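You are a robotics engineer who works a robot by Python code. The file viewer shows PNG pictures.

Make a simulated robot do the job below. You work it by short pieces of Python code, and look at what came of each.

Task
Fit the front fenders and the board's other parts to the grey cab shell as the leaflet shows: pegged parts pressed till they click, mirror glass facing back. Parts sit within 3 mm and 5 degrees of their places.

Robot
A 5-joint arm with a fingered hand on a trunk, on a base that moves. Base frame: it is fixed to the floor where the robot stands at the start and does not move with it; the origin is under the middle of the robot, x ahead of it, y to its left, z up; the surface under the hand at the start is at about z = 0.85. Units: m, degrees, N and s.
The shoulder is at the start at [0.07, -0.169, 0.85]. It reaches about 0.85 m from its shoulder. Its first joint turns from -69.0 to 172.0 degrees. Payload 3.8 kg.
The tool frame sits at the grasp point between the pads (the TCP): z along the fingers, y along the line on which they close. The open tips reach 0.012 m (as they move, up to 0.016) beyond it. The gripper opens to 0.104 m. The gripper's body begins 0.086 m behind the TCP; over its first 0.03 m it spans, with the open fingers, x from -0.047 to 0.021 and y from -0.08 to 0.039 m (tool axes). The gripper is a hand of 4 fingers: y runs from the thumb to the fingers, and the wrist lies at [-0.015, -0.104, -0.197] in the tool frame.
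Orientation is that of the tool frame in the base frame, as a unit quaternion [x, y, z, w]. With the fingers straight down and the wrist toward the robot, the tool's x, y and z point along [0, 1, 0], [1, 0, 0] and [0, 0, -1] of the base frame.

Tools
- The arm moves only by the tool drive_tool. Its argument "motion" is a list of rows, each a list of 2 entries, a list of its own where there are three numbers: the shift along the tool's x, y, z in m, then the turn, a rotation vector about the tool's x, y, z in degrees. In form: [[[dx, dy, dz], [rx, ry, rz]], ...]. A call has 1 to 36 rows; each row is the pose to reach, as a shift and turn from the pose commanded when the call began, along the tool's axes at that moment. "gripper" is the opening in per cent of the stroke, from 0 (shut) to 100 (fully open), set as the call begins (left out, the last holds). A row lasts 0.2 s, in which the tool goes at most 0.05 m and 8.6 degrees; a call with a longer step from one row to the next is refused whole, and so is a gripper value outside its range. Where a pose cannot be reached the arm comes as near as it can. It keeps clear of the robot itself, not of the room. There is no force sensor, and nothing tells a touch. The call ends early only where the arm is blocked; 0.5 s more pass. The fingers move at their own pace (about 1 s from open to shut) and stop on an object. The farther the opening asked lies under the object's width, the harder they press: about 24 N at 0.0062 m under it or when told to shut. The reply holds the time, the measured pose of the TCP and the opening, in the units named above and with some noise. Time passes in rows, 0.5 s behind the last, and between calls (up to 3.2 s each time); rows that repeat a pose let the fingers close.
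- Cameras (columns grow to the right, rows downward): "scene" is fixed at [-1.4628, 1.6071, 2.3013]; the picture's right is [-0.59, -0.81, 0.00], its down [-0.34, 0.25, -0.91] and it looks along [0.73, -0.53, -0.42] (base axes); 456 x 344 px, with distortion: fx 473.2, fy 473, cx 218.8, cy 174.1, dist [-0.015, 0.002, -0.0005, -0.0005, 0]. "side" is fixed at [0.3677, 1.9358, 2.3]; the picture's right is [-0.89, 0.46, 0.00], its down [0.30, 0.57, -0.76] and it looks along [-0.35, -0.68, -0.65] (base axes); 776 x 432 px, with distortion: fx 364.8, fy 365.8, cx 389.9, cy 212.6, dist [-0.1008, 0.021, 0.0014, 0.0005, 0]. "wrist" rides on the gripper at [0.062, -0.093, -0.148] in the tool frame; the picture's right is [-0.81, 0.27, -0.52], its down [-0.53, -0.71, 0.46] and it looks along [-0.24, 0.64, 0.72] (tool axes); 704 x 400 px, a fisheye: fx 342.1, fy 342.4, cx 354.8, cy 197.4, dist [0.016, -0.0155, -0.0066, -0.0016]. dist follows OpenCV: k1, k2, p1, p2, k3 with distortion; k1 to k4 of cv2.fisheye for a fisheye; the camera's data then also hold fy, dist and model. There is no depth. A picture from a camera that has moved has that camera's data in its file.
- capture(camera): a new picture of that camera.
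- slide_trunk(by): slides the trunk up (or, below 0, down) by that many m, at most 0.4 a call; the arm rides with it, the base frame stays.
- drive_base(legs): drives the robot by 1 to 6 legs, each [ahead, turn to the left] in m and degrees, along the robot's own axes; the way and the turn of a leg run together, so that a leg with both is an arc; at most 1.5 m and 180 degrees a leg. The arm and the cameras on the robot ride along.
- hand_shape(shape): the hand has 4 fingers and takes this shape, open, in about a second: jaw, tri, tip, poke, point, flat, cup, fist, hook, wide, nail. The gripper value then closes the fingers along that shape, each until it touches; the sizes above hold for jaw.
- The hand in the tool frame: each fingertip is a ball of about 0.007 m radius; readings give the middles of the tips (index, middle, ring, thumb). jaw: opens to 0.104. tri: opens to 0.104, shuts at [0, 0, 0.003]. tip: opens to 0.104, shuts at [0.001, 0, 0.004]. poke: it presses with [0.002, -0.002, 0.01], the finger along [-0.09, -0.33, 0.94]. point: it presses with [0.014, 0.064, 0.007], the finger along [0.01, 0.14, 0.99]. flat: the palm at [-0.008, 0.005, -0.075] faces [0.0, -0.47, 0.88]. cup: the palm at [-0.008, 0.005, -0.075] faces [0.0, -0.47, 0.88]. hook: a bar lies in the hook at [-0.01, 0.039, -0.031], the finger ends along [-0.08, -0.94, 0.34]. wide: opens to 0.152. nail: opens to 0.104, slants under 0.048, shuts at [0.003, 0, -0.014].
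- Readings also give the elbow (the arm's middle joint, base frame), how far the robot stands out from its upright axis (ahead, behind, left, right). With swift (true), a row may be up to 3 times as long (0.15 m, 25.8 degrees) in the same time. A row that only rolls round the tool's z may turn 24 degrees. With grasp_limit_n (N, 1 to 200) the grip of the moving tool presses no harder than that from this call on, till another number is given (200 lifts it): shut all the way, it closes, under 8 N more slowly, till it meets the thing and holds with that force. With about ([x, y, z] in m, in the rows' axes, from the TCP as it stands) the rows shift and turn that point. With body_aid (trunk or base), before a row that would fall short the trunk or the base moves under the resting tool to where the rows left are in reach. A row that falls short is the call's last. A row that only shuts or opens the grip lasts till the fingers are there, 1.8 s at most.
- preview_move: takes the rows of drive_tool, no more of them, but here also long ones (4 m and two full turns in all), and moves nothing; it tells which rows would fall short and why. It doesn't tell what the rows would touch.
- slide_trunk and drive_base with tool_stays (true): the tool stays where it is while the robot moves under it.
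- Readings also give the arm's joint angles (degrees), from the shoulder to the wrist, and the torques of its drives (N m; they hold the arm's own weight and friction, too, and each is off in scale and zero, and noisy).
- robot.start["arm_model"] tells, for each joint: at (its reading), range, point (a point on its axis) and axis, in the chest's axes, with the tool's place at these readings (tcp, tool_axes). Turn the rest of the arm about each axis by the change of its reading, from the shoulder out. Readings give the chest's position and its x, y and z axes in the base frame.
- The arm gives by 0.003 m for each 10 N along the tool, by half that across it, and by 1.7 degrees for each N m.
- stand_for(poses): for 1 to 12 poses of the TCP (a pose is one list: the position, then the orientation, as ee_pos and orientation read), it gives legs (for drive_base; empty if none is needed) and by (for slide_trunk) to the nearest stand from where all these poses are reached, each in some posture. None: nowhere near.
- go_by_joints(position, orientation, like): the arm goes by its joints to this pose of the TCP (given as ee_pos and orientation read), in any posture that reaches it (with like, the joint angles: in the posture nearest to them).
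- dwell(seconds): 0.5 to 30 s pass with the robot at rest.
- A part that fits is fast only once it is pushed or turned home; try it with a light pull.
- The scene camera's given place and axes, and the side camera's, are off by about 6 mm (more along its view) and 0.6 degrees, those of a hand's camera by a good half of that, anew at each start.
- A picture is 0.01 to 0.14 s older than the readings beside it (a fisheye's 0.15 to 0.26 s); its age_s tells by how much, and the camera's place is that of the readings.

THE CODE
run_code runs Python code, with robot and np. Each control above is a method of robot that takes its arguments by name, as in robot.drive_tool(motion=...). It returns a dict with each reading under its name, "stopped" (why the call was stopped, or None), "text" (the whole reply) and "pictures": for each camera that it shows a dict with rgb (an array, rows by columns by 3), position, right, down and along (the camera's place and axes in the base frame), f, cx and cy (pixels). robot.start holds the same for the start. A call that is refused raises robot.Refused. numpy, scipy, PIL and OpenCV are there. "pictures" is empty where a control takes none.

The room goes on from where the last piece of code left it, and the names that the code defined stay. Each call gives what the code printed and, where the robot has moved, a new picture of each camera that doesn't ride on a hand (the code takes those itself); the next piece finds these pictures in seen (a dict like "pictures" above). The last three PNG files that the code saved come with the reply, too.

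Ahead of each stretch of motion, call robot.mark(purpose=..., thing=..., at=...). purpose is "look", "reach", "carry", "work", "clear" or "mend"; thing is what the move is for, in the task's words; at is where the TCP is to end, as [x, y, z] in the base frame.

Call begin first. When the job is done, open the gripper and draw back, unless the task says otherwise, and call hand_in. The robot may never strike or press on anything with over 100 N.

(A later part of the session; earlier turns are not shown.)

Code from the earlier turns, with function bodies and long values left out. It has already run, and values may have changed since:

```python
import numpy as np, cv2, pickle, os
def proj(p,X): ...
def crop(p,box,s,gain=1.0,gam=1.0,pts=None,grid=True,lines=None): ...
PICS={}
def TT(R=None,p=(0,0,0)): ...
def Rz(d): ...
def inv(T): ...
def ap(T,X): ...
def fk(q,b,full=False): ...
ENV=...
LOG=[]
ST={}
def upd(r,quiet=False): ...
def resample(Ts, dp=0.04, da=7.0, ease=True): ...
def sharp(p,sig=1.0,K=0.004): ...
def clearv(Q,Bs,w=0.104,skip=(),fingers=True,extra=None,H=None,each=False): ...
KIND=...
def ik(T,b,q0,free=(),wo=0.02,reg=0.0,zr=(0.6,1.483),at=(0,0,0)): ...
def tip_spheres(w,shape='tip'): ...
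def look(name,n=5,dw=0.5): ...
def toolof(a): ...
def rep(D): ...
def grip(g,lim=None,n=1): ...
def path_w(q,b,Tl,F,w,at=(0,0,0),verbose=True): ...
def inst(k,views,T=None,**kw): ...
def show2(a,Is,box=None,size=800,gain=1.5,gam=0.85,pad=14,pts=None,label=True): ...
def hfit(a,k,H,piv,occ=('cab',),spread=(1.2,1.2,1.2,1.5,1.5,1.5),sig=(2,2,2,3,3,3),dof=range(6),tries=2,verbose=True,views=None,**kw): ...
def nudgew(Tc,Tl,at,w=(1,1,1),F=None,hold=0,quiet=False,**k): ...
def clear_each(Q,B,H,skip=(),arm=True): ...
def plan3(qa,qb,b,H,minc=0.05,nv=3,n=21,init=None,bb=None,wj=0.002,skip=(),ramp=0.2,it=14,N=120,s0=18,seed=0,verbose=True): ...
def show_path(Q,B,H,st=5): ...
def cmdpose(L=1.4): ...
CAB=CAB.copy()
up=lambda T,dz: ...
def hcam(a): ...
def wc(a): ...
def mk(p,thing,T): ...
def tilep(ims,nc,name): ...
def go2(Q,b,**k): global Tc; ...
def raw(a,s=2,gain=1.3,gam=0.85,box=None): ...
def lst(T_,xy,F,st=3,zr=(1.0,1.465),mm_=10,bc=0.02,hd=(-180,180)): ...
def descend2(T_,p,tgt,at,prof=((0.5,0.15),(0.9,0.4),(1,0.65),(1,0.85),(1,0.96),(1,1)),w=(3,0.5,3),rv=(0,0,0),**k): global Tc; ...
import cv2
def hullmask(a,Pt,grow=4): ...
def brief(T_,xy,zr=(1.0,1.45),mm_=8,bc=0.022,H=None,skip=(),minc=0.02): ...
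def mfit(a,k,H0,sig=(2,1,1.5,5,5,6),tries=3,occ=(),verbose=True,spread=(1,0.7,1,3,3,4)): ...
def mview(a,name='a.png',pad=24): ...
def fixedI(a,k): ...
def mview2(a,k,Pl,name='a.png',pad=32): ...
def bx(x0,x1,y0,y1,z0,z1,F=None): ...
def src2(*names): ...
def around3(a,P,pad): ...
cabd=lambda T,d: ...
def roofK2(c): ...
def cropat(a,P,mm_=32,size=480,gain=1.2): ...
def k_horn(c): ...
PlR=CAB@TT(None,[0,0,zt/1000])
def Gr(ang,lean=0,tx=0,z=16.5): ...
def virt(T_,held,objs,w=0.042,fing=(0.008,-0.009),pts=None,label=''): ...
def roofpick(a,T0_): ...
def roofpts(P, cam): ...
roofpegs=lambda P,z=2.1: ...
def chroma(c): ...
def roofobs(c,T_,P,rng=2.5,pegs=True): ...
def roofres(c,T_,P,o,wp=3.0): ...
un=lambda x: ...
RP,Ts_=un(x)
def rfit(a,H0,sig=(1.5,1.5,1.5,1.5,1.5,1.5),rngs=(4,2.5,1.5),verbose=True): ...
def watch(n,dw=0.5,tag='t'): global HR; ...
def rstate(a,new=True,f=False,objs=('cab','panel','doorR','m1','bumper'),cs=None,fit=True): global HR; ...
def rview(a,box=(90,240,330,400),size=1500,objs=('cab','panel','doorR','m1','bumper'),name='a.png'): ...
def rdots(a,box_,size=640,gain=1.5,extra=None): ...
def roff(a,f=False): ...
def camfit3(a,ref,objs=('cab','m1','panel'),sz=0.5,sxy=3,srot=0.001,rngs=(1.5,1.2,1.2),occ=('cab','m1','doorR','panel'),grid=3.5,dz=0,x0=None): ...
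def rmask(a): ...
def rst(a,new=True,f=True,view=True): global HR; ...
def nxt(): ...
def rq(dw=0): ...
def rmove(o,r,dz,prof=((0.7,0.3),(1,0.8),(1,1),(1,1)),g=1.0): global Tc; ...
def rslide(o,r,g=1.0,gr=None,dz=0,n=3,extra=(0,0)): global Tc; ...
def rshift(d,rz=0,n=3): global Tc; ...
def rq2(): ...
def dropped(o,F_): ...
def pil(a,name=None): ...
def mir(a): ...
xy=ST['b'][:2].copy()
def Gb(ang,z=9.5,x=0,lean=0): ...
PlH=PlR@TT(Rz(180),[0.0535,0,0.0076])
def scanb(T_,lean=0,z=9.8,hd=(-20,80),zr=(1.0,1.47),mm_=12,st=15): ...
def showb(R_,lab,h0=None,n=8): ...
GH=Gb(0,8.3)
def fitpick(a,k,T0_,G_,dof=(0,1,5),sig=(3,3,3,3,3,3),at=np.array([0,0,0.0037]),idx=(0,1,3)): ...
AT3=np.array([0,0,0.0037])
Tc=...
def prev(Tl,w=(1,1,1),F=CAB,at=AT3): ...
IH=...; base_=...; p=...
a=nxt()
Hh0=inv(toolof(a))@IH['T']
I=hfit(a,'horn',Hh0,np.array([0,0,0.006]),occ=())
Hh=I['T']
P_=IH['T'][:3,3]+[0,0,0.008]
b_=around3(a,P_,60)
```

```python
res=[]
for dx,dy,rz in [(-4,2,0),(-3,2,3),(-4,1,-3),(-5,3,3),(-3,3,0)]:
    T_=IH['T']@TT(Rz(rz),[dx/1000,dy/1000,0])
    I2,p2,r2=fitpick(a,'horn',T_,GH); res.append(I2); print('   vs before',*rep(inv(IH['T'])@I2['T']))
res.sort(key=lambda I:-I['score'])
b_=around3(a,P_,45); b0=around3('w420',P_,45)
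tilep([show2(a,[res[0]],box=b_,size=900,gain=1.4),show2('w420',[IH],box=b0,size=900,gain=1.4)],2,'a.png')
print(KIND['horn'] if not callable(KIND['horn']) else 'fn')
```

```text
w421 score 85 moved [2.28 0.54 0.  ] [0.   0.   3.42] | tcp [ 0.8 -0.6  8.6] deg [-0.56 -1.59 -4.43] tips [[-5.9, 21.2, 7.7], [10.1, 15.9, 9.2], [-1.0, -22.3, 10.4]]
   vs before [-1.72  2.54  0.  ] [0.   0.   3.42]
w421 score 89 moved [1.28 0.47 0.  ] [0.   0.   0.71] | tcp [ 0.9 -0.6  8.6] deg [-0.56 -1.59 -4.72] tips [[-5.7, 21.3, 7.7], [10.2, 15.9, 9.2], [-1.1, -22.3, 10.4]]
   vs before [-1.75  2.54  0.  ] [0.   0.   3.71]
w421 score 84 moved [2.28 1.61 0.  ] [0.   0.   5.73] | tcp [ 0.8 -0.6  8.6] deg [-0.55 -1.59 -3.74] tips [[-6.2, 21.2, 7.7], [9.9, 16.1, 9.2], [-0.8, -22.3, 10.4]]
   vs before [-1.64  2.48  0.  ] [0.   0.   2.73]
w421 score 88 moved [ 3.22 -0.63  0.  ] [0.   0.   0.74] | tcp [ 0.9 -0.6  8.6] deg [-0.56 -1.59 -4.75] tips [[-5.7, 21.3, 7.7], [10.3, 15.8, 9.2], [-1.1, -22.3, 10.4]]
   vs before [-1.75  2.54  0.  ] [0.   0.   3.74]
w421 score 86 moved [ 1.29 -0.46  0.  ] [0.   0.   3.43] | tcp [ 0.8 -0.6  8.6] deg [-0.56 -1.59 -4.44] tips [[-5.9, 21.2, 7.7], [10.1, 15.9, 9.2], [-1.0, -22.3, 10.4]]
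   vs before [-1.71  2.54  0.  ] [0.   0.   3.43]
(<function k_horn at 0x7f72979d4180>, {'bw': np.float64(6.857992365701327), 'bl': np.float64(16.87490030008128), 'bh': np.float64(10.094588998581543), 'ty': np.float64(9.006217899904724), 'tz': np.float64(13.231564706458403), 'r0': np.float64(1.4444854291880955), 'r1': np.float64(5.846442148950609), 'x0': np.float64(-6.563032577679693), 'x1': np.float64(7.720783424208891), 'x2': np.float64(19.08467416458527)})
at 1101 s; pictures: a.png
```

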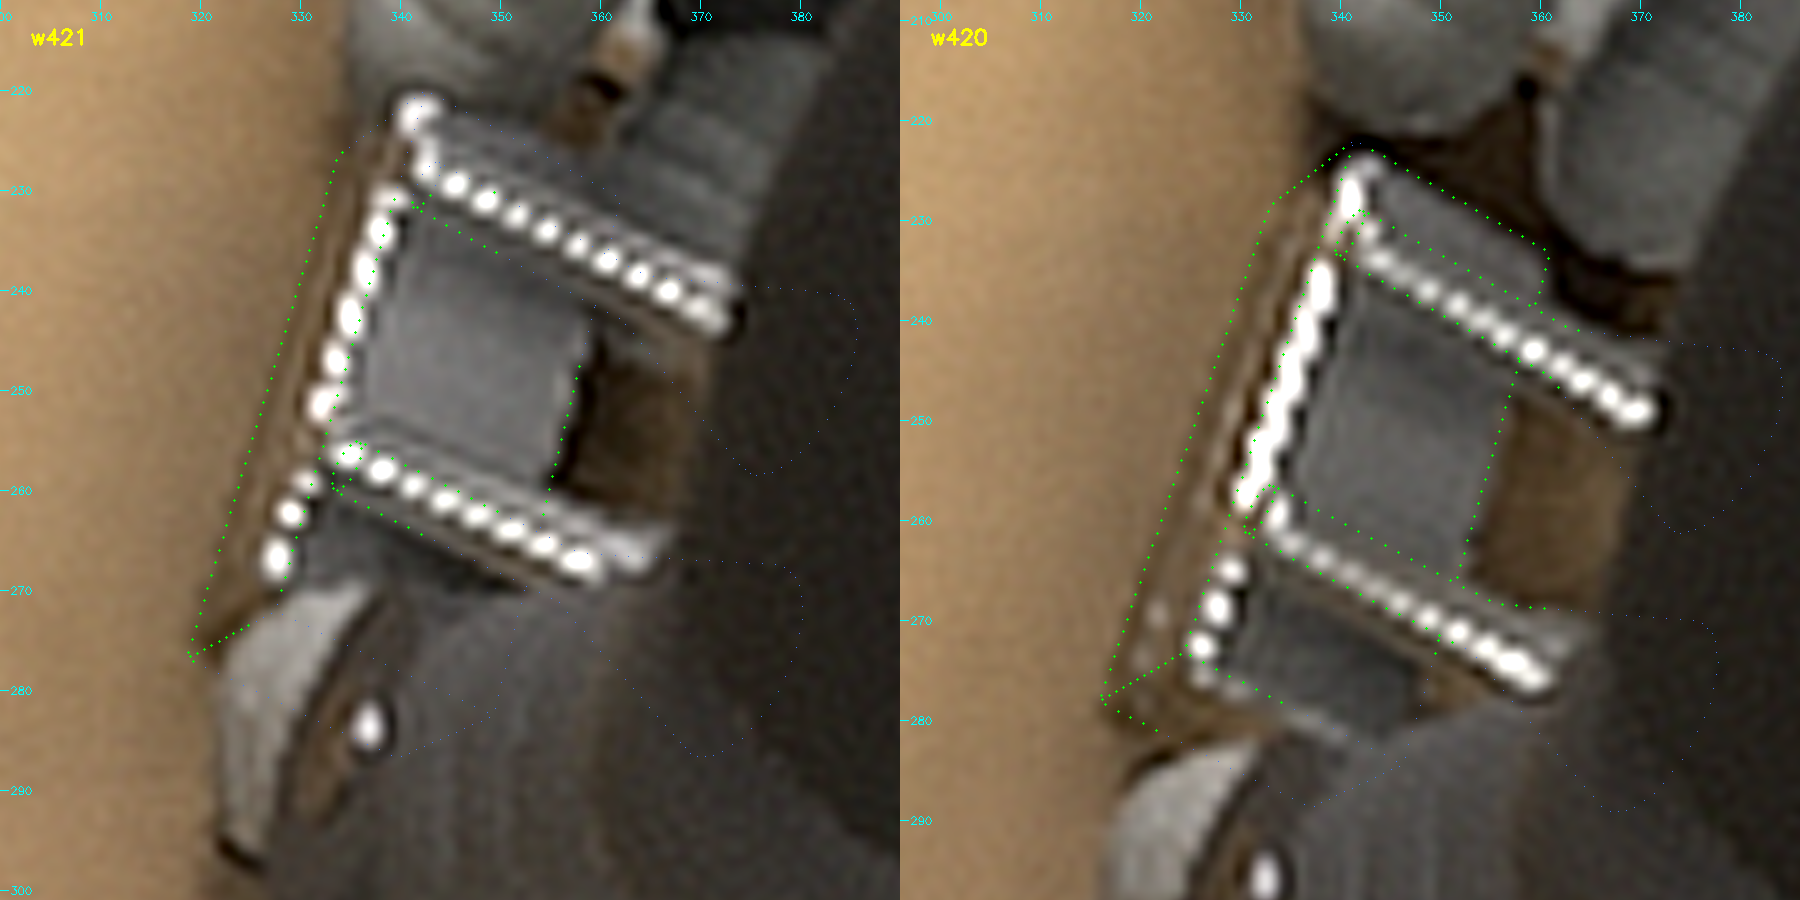

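```python
Hh=inv(toolof(a))@res[0]['T']; ENV.pop('p_horn',None)
mk('carry','horn',PlH@inv(Hh))
Tc=nudgew(Tc,[up(Tc,z) for z in (2,6,12,20,30)],AT3,w=(1,1,1),F=IH['T'])
a=nxt(); look(a,5,0.5)
I=hfit(a,'horn',Hh,np.array([0,0,0.006]),occ=(),sig=(1,1,1,2,2,2))
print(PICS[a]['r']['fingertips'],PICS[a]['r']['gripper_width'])
P_=(toolof(a)@Hh)[:3,3]+[0,0,0.008]; b_=around3(a,P_,45)
tilep([show2(a,[I],box=b_,size=640,gain=1.4),raw(a,s=640/(b_[2]-b_[0]),gain=1.4,box=b_),raw('w421',s=640/(b_[2]-b_[0]),gain=1.4,box=b_)],3,'a.png')
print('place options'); R_=lst(PlH@inv(Hh),xy,CAB,st=3,zr=(1.0,1.485))
print(src2('clear_each')); print(src2('show_path')); print(src2('brief')); print(src2('mstate')); print(src2('approach')); print(src2('step'))
```

```text
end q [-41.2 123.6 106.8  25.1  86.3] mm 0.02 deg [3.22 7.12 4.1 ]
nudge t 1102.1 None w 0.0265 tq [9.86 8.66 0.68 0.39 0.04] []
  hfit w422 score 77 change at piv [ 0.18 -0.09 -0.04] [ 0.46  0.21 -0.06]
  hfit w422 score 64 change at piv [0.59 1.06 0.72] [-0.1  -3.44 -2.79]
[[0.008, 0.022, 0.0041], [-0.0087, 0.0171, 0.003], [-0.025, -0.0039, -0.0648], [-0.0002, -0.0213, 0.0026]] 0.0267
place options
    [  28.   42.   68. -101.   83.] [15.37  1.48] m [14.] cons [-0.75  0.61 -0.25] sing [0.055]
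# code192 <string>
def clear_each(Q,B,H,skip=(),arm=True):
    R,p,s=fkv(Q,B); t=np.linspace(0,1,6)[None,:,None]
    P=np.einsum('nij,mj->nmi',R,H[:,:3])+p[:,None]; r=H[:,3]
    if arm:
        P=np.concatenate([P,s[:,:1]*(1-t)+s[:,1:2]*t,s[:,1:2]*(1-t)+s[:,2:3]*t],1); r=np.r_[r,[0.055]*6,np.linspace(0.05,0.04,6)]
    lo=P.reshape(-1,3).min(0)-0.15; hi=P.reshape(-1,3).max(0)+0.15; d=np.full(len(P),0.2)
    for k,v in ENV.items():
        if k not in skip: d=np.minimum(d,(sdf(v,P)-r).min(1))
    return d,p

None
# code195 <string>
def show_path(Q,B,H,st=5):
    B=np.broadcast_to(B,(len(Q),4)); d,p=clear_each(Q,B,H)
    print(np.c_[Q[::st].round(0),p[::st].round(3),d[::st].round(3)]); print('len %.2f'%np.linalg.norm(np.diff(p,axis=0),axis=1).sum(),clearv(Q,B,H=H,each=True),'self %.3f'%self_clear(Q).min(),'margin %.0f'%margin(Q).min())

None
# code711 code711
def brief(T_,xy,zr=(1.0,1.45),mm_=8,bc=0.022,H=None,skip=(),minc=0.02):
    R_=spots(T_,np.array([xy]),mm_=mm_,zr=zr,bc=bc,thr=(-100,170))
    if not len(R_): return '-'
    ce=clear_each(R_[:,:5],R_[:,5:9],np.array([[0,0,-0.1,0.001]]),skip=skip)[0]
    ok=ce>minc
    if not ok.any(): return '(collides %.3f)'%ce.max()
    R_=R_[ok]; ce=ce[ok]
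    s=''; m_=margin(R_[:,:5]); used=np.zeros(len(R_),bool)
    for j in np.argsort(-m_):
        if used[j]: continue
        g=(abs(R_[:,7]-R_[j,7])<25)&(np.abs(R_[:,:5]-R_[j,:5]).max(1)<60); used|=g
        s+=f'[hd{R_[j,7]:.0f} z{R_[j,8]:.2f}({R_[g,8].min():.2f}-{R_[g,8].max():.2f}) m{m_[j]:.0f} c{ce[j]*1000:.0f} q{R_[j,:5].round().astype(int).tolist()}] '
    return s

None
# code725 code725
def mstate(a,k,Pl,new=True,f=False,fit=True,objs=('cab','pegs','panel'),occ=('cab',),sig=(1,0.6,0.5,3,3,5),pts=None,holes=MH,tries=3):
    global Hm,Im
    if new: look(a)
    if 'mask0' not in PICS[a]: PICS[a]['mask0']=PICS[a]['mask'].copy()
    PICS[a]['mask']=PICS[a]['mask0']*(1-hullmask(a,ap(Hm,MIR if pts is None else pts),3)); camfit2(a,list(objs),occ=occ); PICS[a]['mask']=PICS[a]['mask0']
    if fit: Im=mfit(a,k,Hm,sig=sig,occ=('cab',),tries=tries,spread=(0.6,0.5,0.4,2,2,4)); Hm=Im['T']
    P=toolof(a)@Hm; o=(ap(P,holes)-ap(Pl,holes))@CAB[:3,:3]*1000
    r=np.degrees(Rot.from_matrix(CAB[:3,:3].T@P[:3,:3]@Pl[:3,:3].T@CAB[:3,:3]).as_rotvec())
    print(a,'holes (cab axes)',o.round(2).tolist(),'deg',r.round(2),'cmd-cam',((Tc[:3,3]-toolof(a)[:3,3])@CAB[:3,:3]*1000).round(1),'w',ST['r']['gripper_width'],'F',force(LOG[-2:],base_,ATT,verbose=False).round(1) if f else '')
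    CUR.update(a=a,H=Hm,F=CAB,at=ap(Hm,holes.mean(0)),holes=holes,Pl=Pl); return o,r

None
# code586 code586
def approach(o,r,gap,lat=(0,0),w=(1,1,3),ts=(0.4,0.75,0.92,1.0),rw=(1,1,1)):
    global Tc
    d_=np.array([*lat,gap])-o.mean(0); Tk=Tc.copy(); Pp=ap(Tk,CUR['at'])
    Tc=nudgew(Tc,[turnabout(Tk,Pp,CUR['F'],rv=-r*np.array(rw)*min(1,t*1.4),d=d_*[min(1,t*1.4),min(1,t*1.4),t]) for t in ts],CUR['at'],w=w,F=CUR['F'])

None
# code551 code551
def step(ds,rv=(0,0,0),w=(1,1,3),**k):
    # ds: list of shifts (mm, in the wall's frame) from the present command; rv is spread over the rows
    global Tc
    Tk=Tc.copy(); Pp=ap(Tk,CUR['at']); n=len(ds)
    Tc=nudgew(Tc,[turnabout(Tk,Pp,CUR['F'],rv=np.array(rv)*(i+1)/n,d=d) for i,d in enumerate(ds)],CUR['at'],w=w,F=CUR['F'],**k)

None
at 1103 s; pictures: scene, side, a.png
```

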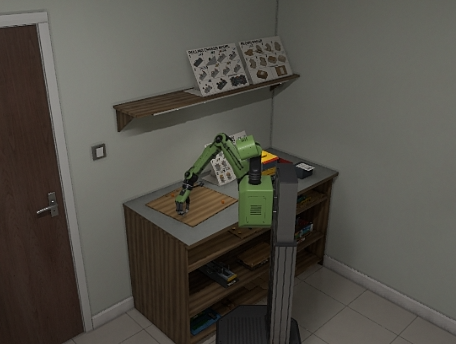

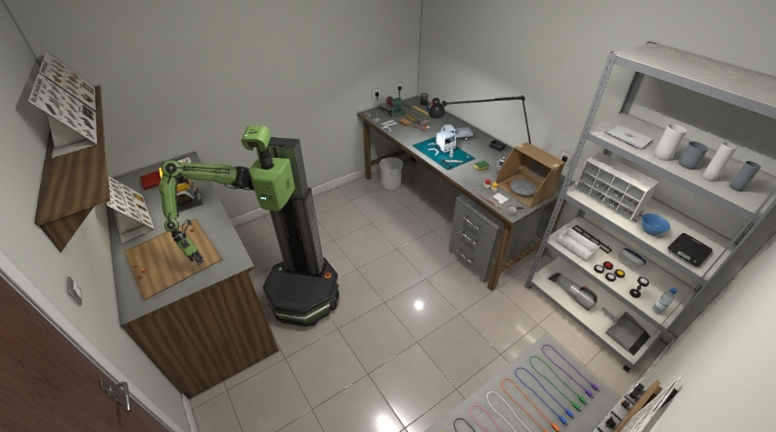

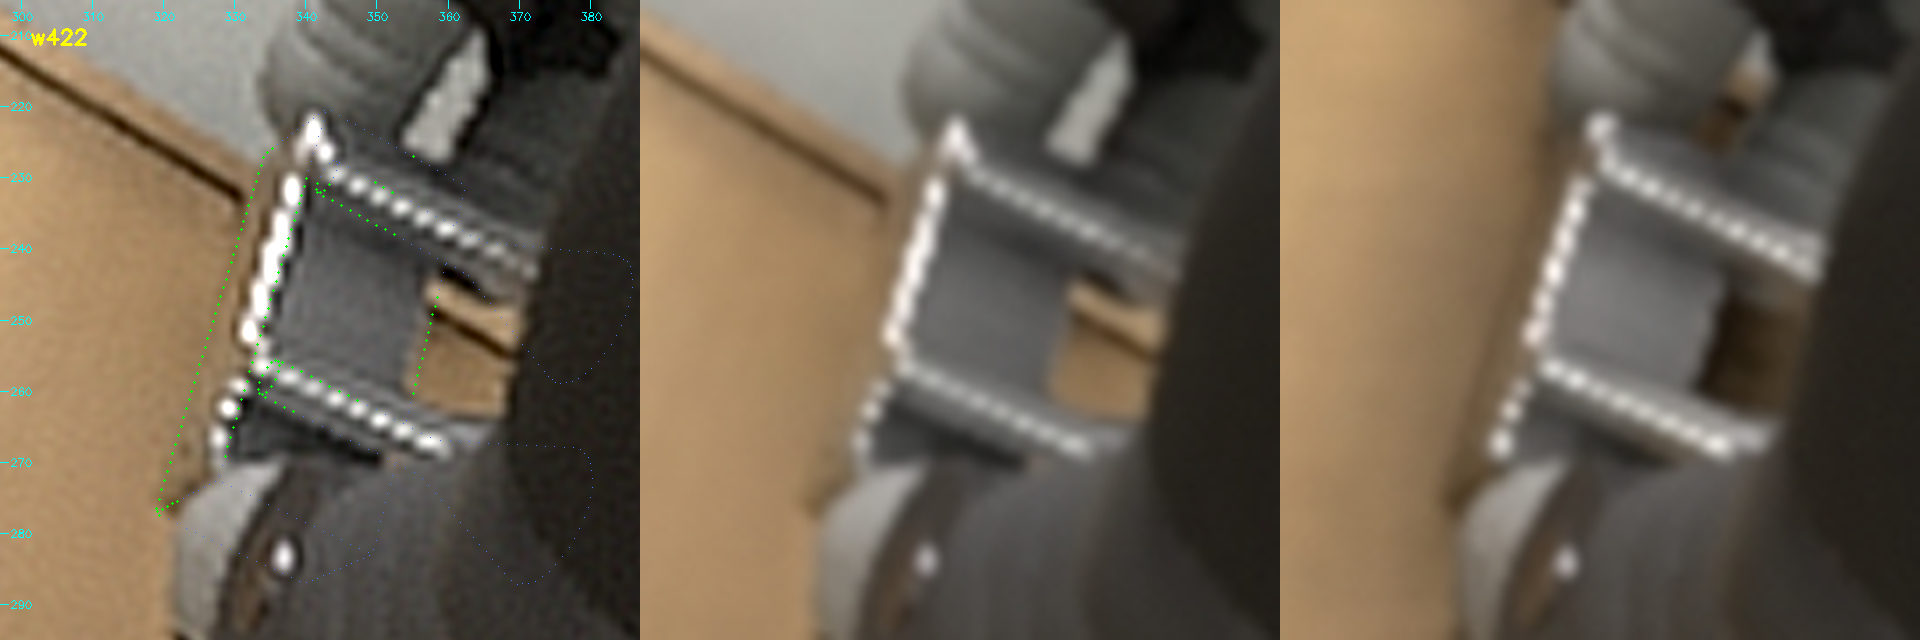

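```python
Hh=I['T']; Tg=PlH@inv(Hh)
R_=lst(Tg,xy,CAB,st=1,zr=(1.0,1.487),mm_=6)
print(brief(Tg,xy,zr=(1.0,1.487),skip=('a_roof','a_roofb','cab')))
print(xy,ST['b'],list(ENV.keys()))
for dxy in [(0.03,0),(-0.03,0),(0,0.04),(0,-0.04),(0,-0.1),(0,0.1)]:
    print(dxy,brief(Tg,np.array(xy)+dxy,zr=(1.0,1.487),skip=('a_roof','a_roofb','cab')))
print(src2('tip_spheres')); print(src2('spots')); print(src2('go'))
```

```text
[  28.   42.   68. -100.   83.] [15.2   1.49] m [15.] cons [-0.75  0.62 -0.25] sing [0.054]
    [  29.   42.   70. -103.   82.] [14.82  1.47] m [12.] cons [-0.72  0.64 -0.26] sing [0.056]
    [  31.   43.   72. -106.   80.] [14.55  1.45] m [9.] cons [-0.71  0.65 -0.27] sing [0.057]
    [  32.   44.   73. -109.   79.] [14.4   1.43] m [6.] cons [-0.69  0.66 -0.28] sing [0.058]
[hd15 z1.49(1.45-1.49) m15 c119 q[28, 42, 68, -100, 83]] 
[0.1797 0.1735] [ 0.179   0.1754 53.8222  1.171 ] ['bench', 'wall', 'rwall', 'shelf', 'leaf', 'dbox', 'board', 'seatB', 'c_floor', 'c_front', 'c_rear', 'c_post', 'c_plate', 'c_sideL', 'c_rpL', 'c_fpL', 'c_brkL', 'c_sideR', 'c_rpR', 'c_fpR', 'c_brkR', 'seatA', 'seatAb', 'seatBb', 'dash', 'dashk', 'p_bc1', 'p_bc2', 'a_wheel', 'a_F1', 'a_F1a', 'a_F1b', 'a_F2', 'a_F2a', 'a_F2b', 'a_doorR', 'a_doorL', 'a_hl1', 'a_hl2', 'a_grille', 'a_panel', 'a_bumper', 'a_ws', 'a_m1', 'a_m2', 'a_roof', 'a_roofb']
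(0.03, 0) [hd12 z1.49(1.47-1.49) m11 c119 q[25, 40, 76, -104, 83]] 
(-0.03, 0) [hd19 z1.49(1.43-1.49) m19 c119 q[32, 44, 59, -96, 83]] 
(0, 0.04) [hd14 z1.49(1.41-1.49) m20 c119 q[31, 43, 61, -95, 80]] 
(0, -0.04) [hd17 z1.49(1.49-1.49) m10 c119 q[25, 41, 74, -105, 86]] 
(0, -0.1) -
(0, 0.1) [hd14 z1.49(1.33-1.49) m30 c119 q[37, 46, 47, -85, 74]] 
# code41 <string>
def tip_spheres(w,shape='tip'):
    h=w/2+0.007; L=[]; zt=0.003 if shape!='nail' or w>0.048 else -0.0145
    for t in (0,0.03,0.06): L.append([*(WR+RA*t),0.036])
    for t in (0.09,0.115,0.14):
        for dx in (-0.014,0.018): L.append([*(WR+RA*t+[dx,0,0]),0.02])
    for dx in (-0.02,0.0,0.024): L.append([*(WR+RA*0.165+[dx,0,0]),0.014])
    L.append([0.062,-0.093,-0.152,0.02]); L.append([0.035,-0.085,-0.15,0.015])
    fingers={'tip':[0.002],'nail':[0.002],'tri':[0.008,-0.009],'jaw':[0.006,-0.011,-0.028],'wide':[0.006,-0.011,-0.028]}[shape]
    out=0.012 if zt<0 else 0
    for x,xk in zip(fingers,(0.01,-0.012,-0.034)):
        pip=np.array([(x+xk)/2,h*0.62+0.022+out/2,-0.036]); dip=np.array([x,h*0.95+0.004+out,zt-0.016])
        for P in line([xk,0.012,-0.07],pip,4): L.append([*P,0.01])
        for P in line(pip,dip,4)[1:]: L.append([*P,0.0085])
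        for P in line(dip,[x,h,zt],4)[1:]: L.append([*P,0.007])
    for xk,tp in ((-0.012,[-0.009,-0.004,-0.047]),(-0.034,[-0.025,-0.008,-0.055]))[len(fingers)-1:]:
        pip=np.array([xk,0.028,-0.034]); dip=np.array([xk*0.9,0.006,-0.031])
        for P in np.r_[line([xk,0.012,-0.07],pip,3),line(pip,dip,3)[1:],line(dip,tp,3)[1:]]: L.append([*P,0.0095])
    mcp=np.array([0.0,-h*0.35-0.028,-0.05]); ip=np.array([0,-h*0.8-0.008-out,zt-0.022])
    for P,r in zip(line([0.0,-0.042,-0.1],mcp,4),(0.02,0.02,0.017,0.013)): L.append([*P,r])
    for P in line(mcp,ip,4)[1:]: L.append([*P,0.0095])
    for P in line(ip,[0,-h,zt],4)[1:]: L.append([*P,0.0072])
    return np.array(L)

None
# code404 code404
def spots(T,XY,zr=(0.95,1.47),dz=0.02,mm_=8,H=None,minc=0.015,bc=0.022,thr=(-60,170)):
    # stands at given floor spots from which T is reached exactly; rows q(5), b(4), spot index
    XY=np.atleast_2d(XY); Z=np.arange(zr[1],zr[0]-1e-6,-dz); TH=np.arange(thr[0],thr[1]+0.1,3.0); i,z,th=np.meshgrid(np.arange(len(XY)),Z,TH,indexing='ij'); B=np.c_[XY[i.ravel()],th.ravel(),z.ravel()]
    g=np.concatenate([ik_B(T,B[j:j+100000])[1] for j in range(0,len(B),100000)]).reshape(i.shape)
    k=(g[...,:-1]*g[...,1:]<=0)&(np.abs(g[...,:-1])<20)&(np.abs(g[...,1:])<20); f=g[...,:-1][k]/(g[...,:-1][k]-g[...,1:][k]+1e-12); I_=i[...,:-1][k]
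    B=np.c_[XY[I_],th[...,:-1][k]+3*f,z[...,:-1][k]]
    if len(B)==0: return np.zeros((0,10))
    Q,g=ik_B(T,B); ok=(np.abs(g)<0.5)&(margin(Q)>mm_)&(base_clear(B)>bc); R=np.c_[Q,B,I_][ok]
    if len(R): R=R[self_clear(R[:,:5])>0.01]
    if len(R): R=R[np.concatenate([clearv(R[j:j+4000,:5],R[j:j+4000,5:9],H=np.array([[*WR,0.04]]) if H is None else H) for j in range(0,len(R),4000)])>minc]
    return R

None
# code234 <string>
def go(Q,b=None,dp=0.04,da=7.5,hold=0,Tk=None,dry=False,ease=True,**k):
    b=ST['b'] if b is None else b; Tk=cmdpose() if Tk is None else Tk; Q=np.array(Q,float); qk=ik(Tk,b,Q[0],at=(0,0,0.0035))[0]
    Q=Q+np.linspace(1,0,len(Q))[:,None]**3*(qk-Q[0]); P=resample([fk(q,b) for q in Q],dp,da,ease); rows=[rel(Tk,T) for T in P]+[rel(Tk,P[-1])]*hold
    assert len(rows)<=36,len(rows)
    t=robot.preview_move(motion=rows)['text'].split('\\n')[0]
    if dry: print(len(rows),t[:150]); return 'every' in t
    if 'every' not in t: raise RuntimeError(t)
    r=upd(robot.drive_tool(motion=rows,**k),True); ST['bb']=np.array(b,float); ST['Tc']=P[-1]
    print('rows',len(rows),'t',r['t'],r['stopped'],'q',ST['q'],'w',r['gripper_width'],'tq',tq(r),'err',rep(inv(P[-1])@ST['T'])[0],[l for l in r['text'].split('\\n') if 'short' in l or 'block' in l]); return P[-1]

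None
at 1103 s; pictures: none, as the robot has not moved
```

```python
Hs=np.r_[tip_spheres(0.028,'tri'),np.c_[ap(Hh,np.array([[0,-0.011,0.005],[0,0,0.005],[0,0.011,0.005],[0.014,0.009,0.013],[0.014,-0.009,0.013]])),[0.007]*5]]
q_=ST['q'].copy(); b0=ST['b'].copy()
for hd in (53.8,35,15):
    B=np.array([[*b0[:2],hd,z] for z in (1.171,1.25,1.3,1.35,1.4,1.44,1.47)])
    print(hd,clear_each(np.tile(q_,(len(B),1)),B,Hs)[0].round(3), fk(q_,B[-1])[:3,3].round(3))
print(clearv(q_[None],np.array([[*b0[:2],53.8,1.47]]),H=Hs,each=True))
bP=np.array([*b0[:2],14.8,1.472]); qP=ik(Tg,bP,np.array([29,42,70,-103,82.]),at=AT3)[0]
Qd=path_w(qP,bP,[up(Tg,z) for z in (10,20,35,50)],CAB,(1,1,1),at=AT3); print(np.round(Qd,1))
qA=Qd[-1]
for hd in (53.8,45,35,25,14.8):
    b_=np.array([*b0[:2],hd,1.472]); print(hd,clearv(qA[None],b_[None],H=Hs,each=True),fk(qA,b_)[:3,3].round(3))
```

```text
53.8 [0.025 0.104 0.154 0.145 0.125 0.109 0.098] [0.684 0.36  1.195]
35 [0.025 0.104 0.154 0.189 0.16  0.138 0.122] [0.717 0.188 1.195]
15 [0.023 0.065 0.099 0.135 0.157 0.172 0.187] [0.689 0.003 1.195]
{}
end q [  32.3   44.2   73.3 -109.1   78.9] mm 0.00 deg [-0.38  0.32 -0.15]
[[  29.3   42.1   68.8 -102.2   81.8]
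 [  29.8   42.6   69.8 -103.7   81.3]
 [  30.3   43.    70.8 -105.1   80.7]
 [  31.2   43.6   72.1 -107.2   79.8]
 [  32.3   44.2   73.3 -109.1   78.9]]
53.8 {'shelf': 0.0592} [0.928 0.209 1.157]
45 {'shelf': 0.0597} [0.924 0.094 1.157]
35 {} [ 0.899 -0.034  1.157]
25 {} [ 0.851 -0.156  1.157]
14.8 {'c_rear': 0.0564, 'a_roof': 0.0475, 'a_roofb': 0.0455} [ 0.782 -0.269  1.157]
at 1103 s; pictures: none, as the robot has not moved
```

```python
r_=upd(robot.slide_trunk(by=1.472-ST['b'][3]),True); print(r_['stopped'],ST['b'])
r_=upd(robot.drive_base(legs=[[0,14.8-ST['b'][2]]]),True); print(r_['stopped'],ST['b'],r_['text'][:200])
Tc=cmdpose(); ST['bb']=ST['b'].copy(); b0=ST['bb']
for z in (1.44,1.46,b0[3],1.486):
    b_=np.r_[b0[:3],z]; Qd=path_w(qP,b_,[Tg],CAB,(1,1,1),at=AT3)
print(ST['r']['fingertips'],ST['r']['gripper_width'])
```

```text
None [ 0.1784  0.1747 53.8222  1.4717]
None [ 0.1784  0.1751 14.6782  1.4718] t: 1109.0
ee_pos: [0.6874, 0.0004, 1.1963]
orientation: [0.185, 0.981, 0.029, -0.043]
gripper_width: 0.0267
shape: tri
fingertips: [[0.009, 0.0211, 0.0039], [-0.0081, 0.0167, 0.0025], [-0.025, -0.0039
end q [  31.3   43.3   71.7 -106.6   79.9] mm 0.00 deg [-0.1   0.08 -0.04]
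end q [  30.1   42.5   69.9 -103.8   81.1] mm 0.00 deg [ 0.1  -0.08  0.04]
end q [  29.5   42.    68.7 -102.1   81.7] mm 0.00 deg [ 0.28 -0.21  0.09]
end q [ 28.9  41.4  67.2 -99.9  82.4] mm 0.00 deg [ 0.53 -0.38  0.17]
[[0.009, 0.0211, 0.0039], [-0.0081, 0.0167, 0.0025], [-0.025, -0.0039, -0.0648], [-0.0004, -0.0218, 0.0031]] 0.0267
at 1109 s; pictures: scene, side
```

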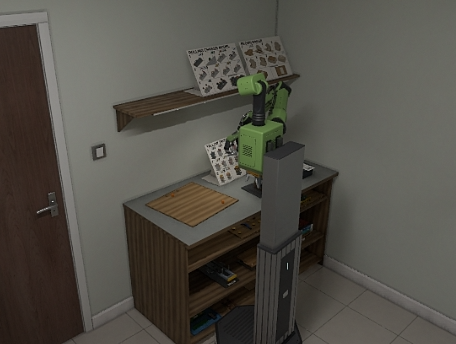

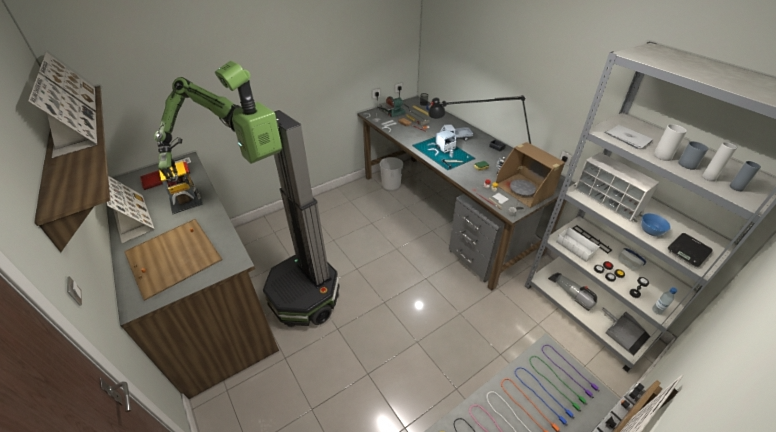

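```python
b0=ST['bb'].copy(); qP=ik(Tg,b0,qP,at=AT3)[0]
Qd=path_w(qP,b0,[up(Tg,z) for z in (10,20,40)],CAB,(1,1,1),at=AT3); qA=Qd[-1]
best=None
for s in range(2):
    Q_=plan3(ST['q'],qA,b0,Hs,minc=0.07,seed=s)
    L_=np.linalg.norm(np.diff(clear_each(Q_,np.tile(b0,(41,1)),Hs)[1],axis=0),axis=1).sum()
    if best is None or L_<best[0]: best=(L_,Q_)
Qs=best[1]; show_path(Qs,b0,Hs,st=4); print(len(resample([fk(q,b0) for q in Qs],dp=0.04,da=7.8)))
print(src2('rfit')); print(src2('roofobs')); print(src2('camfit2')); print(src2('hullmask')); print(src2('roofpegs'))
```

```text
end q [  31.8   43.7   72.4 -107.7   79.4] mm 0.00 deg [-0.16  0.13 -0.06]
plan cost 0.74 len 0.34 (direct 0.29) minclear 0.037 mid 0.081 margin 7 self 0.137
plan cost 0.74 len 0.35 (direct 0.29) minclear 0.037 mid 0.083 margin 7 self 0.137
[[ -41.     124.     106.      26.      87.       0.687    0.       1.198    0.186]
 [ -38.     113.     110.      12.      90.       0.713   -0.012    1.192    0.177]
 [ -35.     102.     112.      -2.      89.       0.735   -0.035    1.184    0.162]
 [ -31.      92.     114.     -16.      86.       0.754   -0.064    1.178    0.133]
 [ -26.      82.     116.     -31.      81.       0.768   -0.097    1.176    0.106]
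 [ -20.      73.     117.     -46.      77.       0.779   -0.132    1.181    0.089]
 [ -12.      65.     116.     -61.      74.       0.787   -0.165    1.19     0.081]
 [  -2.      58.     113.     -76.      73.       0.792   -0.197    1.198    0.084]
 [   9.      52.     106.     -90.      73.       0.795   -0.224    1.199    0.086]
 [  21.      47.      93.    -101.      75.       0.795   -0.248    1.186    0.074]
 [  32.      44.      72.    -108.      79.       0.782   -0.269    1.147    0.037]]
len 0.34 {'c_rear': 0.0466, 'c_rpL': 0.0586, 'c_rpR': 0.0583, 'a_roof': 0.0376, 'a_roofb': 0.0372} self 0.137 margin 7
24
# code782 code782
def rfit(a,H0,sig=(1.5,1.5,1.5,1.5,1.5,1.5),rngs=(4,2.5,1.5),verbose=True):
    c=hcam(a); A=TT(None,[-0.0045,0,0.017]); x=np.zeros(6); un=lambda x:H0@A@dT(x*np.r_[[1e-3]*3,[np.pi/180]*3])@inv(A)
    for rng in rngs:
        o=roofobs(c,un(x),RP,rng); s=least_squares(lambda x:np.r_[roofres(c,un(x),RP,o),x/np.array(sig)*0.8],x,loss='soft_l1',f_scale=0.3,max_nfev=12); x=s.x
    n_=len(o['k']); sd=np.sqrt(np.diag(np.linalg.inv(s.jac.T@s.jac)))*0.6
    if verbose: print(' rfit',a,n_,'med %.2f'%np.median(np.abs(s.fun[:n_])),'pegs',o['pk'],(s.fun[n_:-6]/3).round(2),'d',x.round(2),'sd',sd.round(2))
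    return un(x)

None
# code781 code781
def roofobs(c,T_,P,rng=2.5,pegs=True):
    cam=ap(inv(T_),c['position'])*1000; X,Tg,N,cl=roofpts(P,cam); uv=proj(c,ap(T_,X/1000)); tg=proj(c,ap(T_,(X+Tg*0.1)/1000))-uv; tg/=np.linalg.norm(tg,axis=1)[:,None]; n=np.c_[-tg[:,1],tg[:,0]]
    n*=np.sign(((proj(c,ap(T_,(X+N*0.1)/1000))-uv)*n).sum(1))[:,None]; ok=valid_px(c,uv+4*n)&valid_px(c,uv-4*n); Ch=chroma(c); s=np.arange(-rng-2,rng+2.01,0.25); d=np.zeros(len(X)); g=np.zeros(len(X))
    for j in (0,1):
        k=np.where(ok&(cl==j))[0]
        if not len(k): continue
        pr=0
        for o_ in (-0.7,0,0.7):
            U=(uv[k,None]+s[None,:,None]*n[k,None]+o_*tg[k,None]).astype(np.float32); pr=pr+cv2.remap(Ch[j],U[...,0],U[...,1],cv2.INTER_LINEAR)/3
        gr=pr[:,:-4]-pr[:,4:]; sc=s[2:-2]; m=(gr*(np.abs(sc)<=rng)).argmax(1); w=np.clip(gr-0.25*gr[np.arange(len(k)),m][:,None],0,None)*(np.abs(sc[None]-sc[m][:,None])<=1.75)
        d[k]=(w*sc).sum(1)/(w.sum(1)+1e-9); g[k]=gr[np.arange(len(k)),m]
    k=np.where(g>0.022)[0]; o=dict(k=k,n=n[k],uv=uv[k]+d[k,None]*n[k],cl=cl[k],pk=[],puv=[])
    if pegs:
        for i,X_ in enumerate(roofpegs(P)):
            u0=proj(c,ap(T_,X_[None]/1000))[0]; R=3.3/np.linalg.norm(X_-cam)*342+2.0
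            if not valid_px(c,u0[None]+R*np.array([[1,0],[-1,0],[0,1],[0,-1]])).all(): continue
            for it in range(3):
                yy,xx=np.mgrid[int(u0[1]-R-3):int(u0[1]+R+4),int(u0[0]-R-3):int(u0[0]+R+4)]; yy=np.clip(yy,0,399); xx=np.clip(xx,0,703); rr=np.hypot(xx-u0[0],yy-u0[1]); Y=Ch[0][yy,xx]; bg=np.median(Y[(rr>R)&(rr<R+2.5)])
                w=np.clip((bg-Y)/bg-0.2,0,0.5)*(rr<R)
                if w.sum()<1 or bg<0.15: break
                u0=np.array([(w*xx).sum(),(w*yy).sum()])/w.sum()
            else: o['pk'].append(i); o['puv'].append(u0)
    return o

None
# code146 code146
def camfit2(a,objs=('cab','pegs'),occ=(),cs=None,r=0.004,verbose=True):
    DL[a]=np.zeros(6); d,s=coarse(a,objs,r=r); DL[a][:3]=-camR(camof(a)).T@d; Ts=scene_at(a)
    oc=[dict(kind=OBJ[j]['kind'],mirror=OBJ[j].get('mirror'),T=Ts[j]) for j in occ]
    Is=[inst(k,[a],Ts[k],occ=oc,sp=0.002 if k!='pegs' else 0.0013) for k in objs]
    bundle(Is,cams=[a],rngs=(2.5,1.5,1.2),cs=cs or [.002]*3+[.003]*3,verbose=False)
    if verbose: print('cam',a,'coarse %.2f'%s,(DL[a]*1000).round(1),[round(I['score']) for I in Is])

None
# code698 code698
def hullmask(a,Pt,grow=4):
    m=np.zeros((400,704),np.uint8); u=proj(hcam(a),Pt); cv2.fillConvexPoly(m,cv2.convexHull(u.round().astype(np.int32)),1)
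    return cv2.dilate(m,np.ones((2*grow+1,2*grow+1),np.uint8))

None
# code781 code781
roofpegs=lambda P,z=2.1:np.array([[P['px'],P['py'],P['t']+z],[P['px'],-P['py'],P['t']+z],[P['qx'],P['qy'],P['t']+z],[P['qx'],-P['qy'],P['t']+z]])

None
at 1109 s; pictures: none, as the robot has not moved
```

```python
go2(Qs,b0)
a=nxt(); look(a,5,0.5); base_=LOG[-2:]
HORN=np.array([[x,y,z] for x in (-0.007,0.007) for y in (-0.017,0.017) for z in (0,0.011)]+[[0.019,y,z] for y in (-0.015,0.015) for z in (0.007,0.019)])
PICS[a]['mask0']=PICS[a]['mask'].copy(); PICS[a]['mask']=PICS[a]['mask0']*(1-hullmask(a,ap(Hh,HORN),3))
print(ST['r']['fingertips'],ST['r']['gripper_width'])
HR=rfit(a,inv(toolof(a))@PlR,sig=(5,5,3,1.5,1.5,1.5),rngs=(8,5,3,1.5))
c=hcam(a); X,_,_,_=roofpts(RP,ap(inv(HR),c['position'])*1000); uv=proj(c,ap(HR,np.r_[X,roofpegs(RP)]/1000))
im=crop(sharp(c),(150,60,600,400),3.5,1.2,0.9)
for u in (uv-[150,60])*3.5: cv2.circle(im,(int(u[0]),int(u[1])),1,(0,255,0),-1)
tilep([im],1,'a.png')
```

```text
rows 24 t 1114.3 None q [  32.2   43.6   71.9 -107.7   79.2] w 0.0269 tq [11.92 10.33  6.75  0.24  0.08] err [ 1.7  -0.19  0.05] []
[[0.0076, 0.0211, 0.0038], [-0.009, 0.015, 0.0028], [-0.025, -0.0039, -0.0648], [0.0007, -0.0208, 0.0028]] 0.0266
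 rfit w423 139 med 0.11 pegs [2] [1.79 0.04] d [-0.61 -2.13 -0.86  0.03 -0.32  0.11] sd [0.11 0.17 0.3  0.24 0.14 0.12]
at 1115 s; pictures: scene, side, a.png
```

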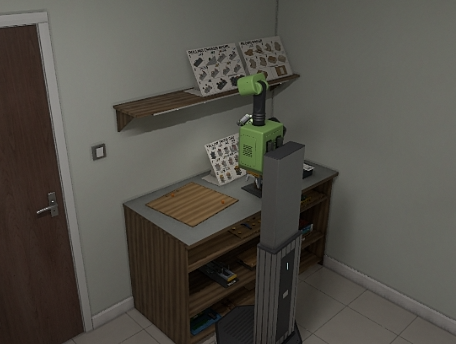

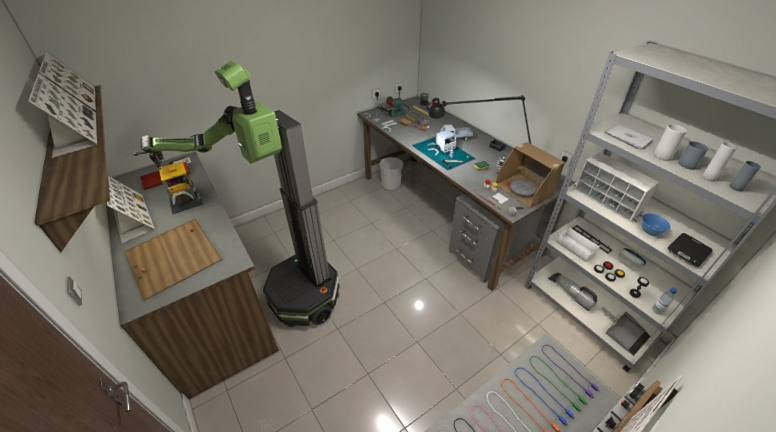

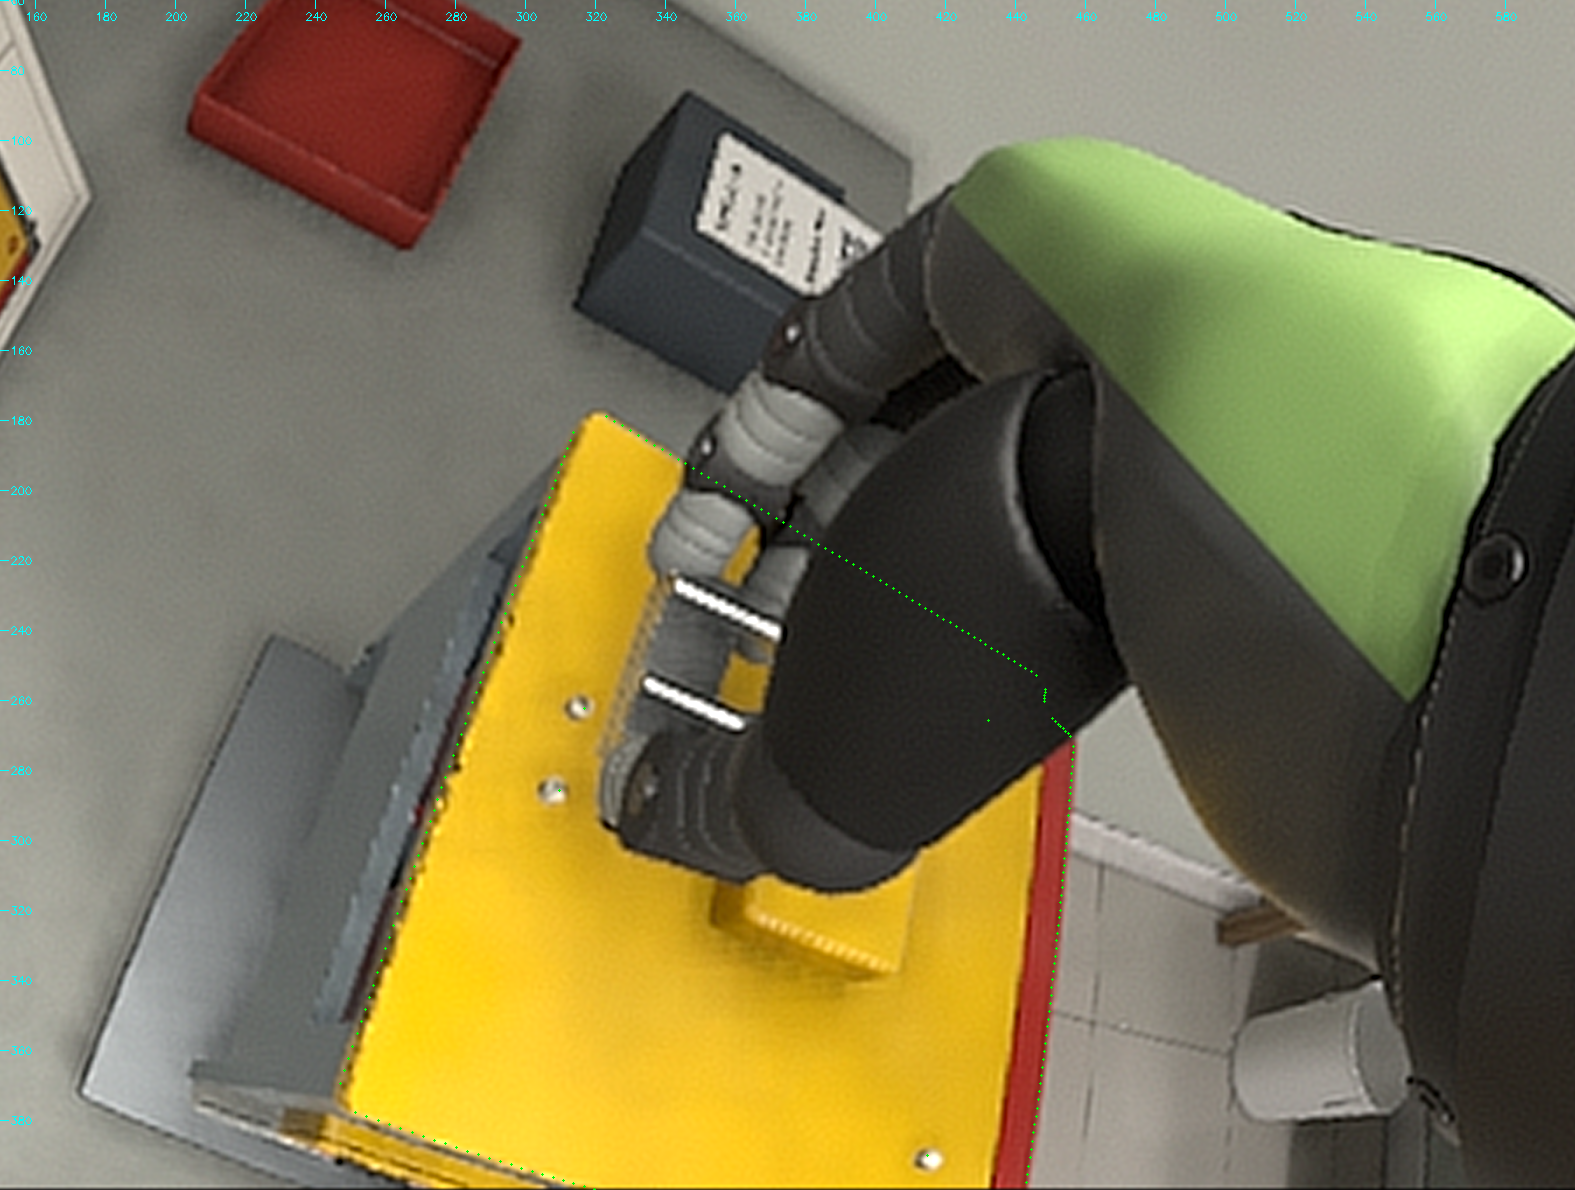

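```python
def pegring(X,r=2.05,h=4.3):
    t=np.linspace(0,2*np.pi,24); return np.r_[[[X[0]+r*np.cos(u),X[1]+r*np.sin(u),X[2]+z] for z in (0,h) for u in t]]
def overl(a,P,box,s,gain=1.2,gam=0.9,cols=None):
    c=hcam(a); im=crop(sharp(c),box,s,gain,gam)
    for j,Pj in enumerate(P):
        for u in (proj(c,Pj)-box[:2])*s:
            if 0<u[0]<im.shape[1] and 0<u[1]<im.shape[0]: cv2.circle(im,(int(u[0]),int(u[1])),1,[(0,255,0),(255,0,255),(0,0,255),(255,0,0)][j%4],-1)
    return im
PICS[a]['mask']=PICS[a]['mask0']
I=hfit(a,'horn',Hh,np.array([0,0,0.006]),occ=(),sig=(1,1,1,2,2,2),tries=3)
pg=roofpegs(RP,0)
bx_=(295,212,385,302)
tilep([overl(a,[ap(HR,np.r_[pegring(pg[2]),pegring(pg[3])]/1000)],bx_,10),show2(a,[I],box=bx_,size=900,gain=1.4)],2,'a.png')
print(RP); print(rep(inv(PlR)@PlH)); print(src2('hcam')); print(src2('k_horn'))
```

```text
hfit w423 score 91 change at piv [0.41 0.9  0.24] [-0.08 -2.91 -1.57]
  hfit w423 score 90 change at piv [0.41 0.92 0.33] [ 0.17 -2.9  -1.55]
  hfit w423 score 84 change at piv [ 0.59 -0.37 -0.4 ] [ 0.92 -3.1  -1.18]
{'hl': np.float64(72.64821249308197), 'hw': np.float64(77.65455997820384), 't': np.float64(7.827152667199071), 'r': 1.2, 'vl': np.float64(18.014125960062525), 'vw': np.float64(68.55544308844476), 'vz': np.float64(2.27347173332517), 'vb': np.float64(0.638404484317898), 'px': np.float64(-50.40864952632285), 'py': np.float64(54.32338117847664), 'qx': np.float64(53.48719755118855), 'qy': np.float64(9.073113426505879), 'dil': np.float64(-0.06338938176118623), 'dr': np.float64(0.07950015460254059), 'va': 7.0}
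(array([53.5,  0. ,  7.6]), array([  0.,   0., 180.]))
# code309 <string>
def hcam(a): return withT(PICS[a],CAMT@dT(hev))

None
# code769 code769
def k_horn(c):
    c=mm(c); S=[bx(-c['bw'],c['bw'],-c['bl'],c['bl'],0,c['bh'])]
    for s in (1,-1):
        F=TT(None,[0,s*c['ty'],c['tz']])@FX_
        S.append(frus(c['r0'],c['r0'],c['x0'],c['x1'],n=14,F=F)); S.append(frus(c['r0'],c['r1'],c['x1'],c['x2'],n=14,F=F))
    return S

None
at 1115 s; pictures: a.png
```

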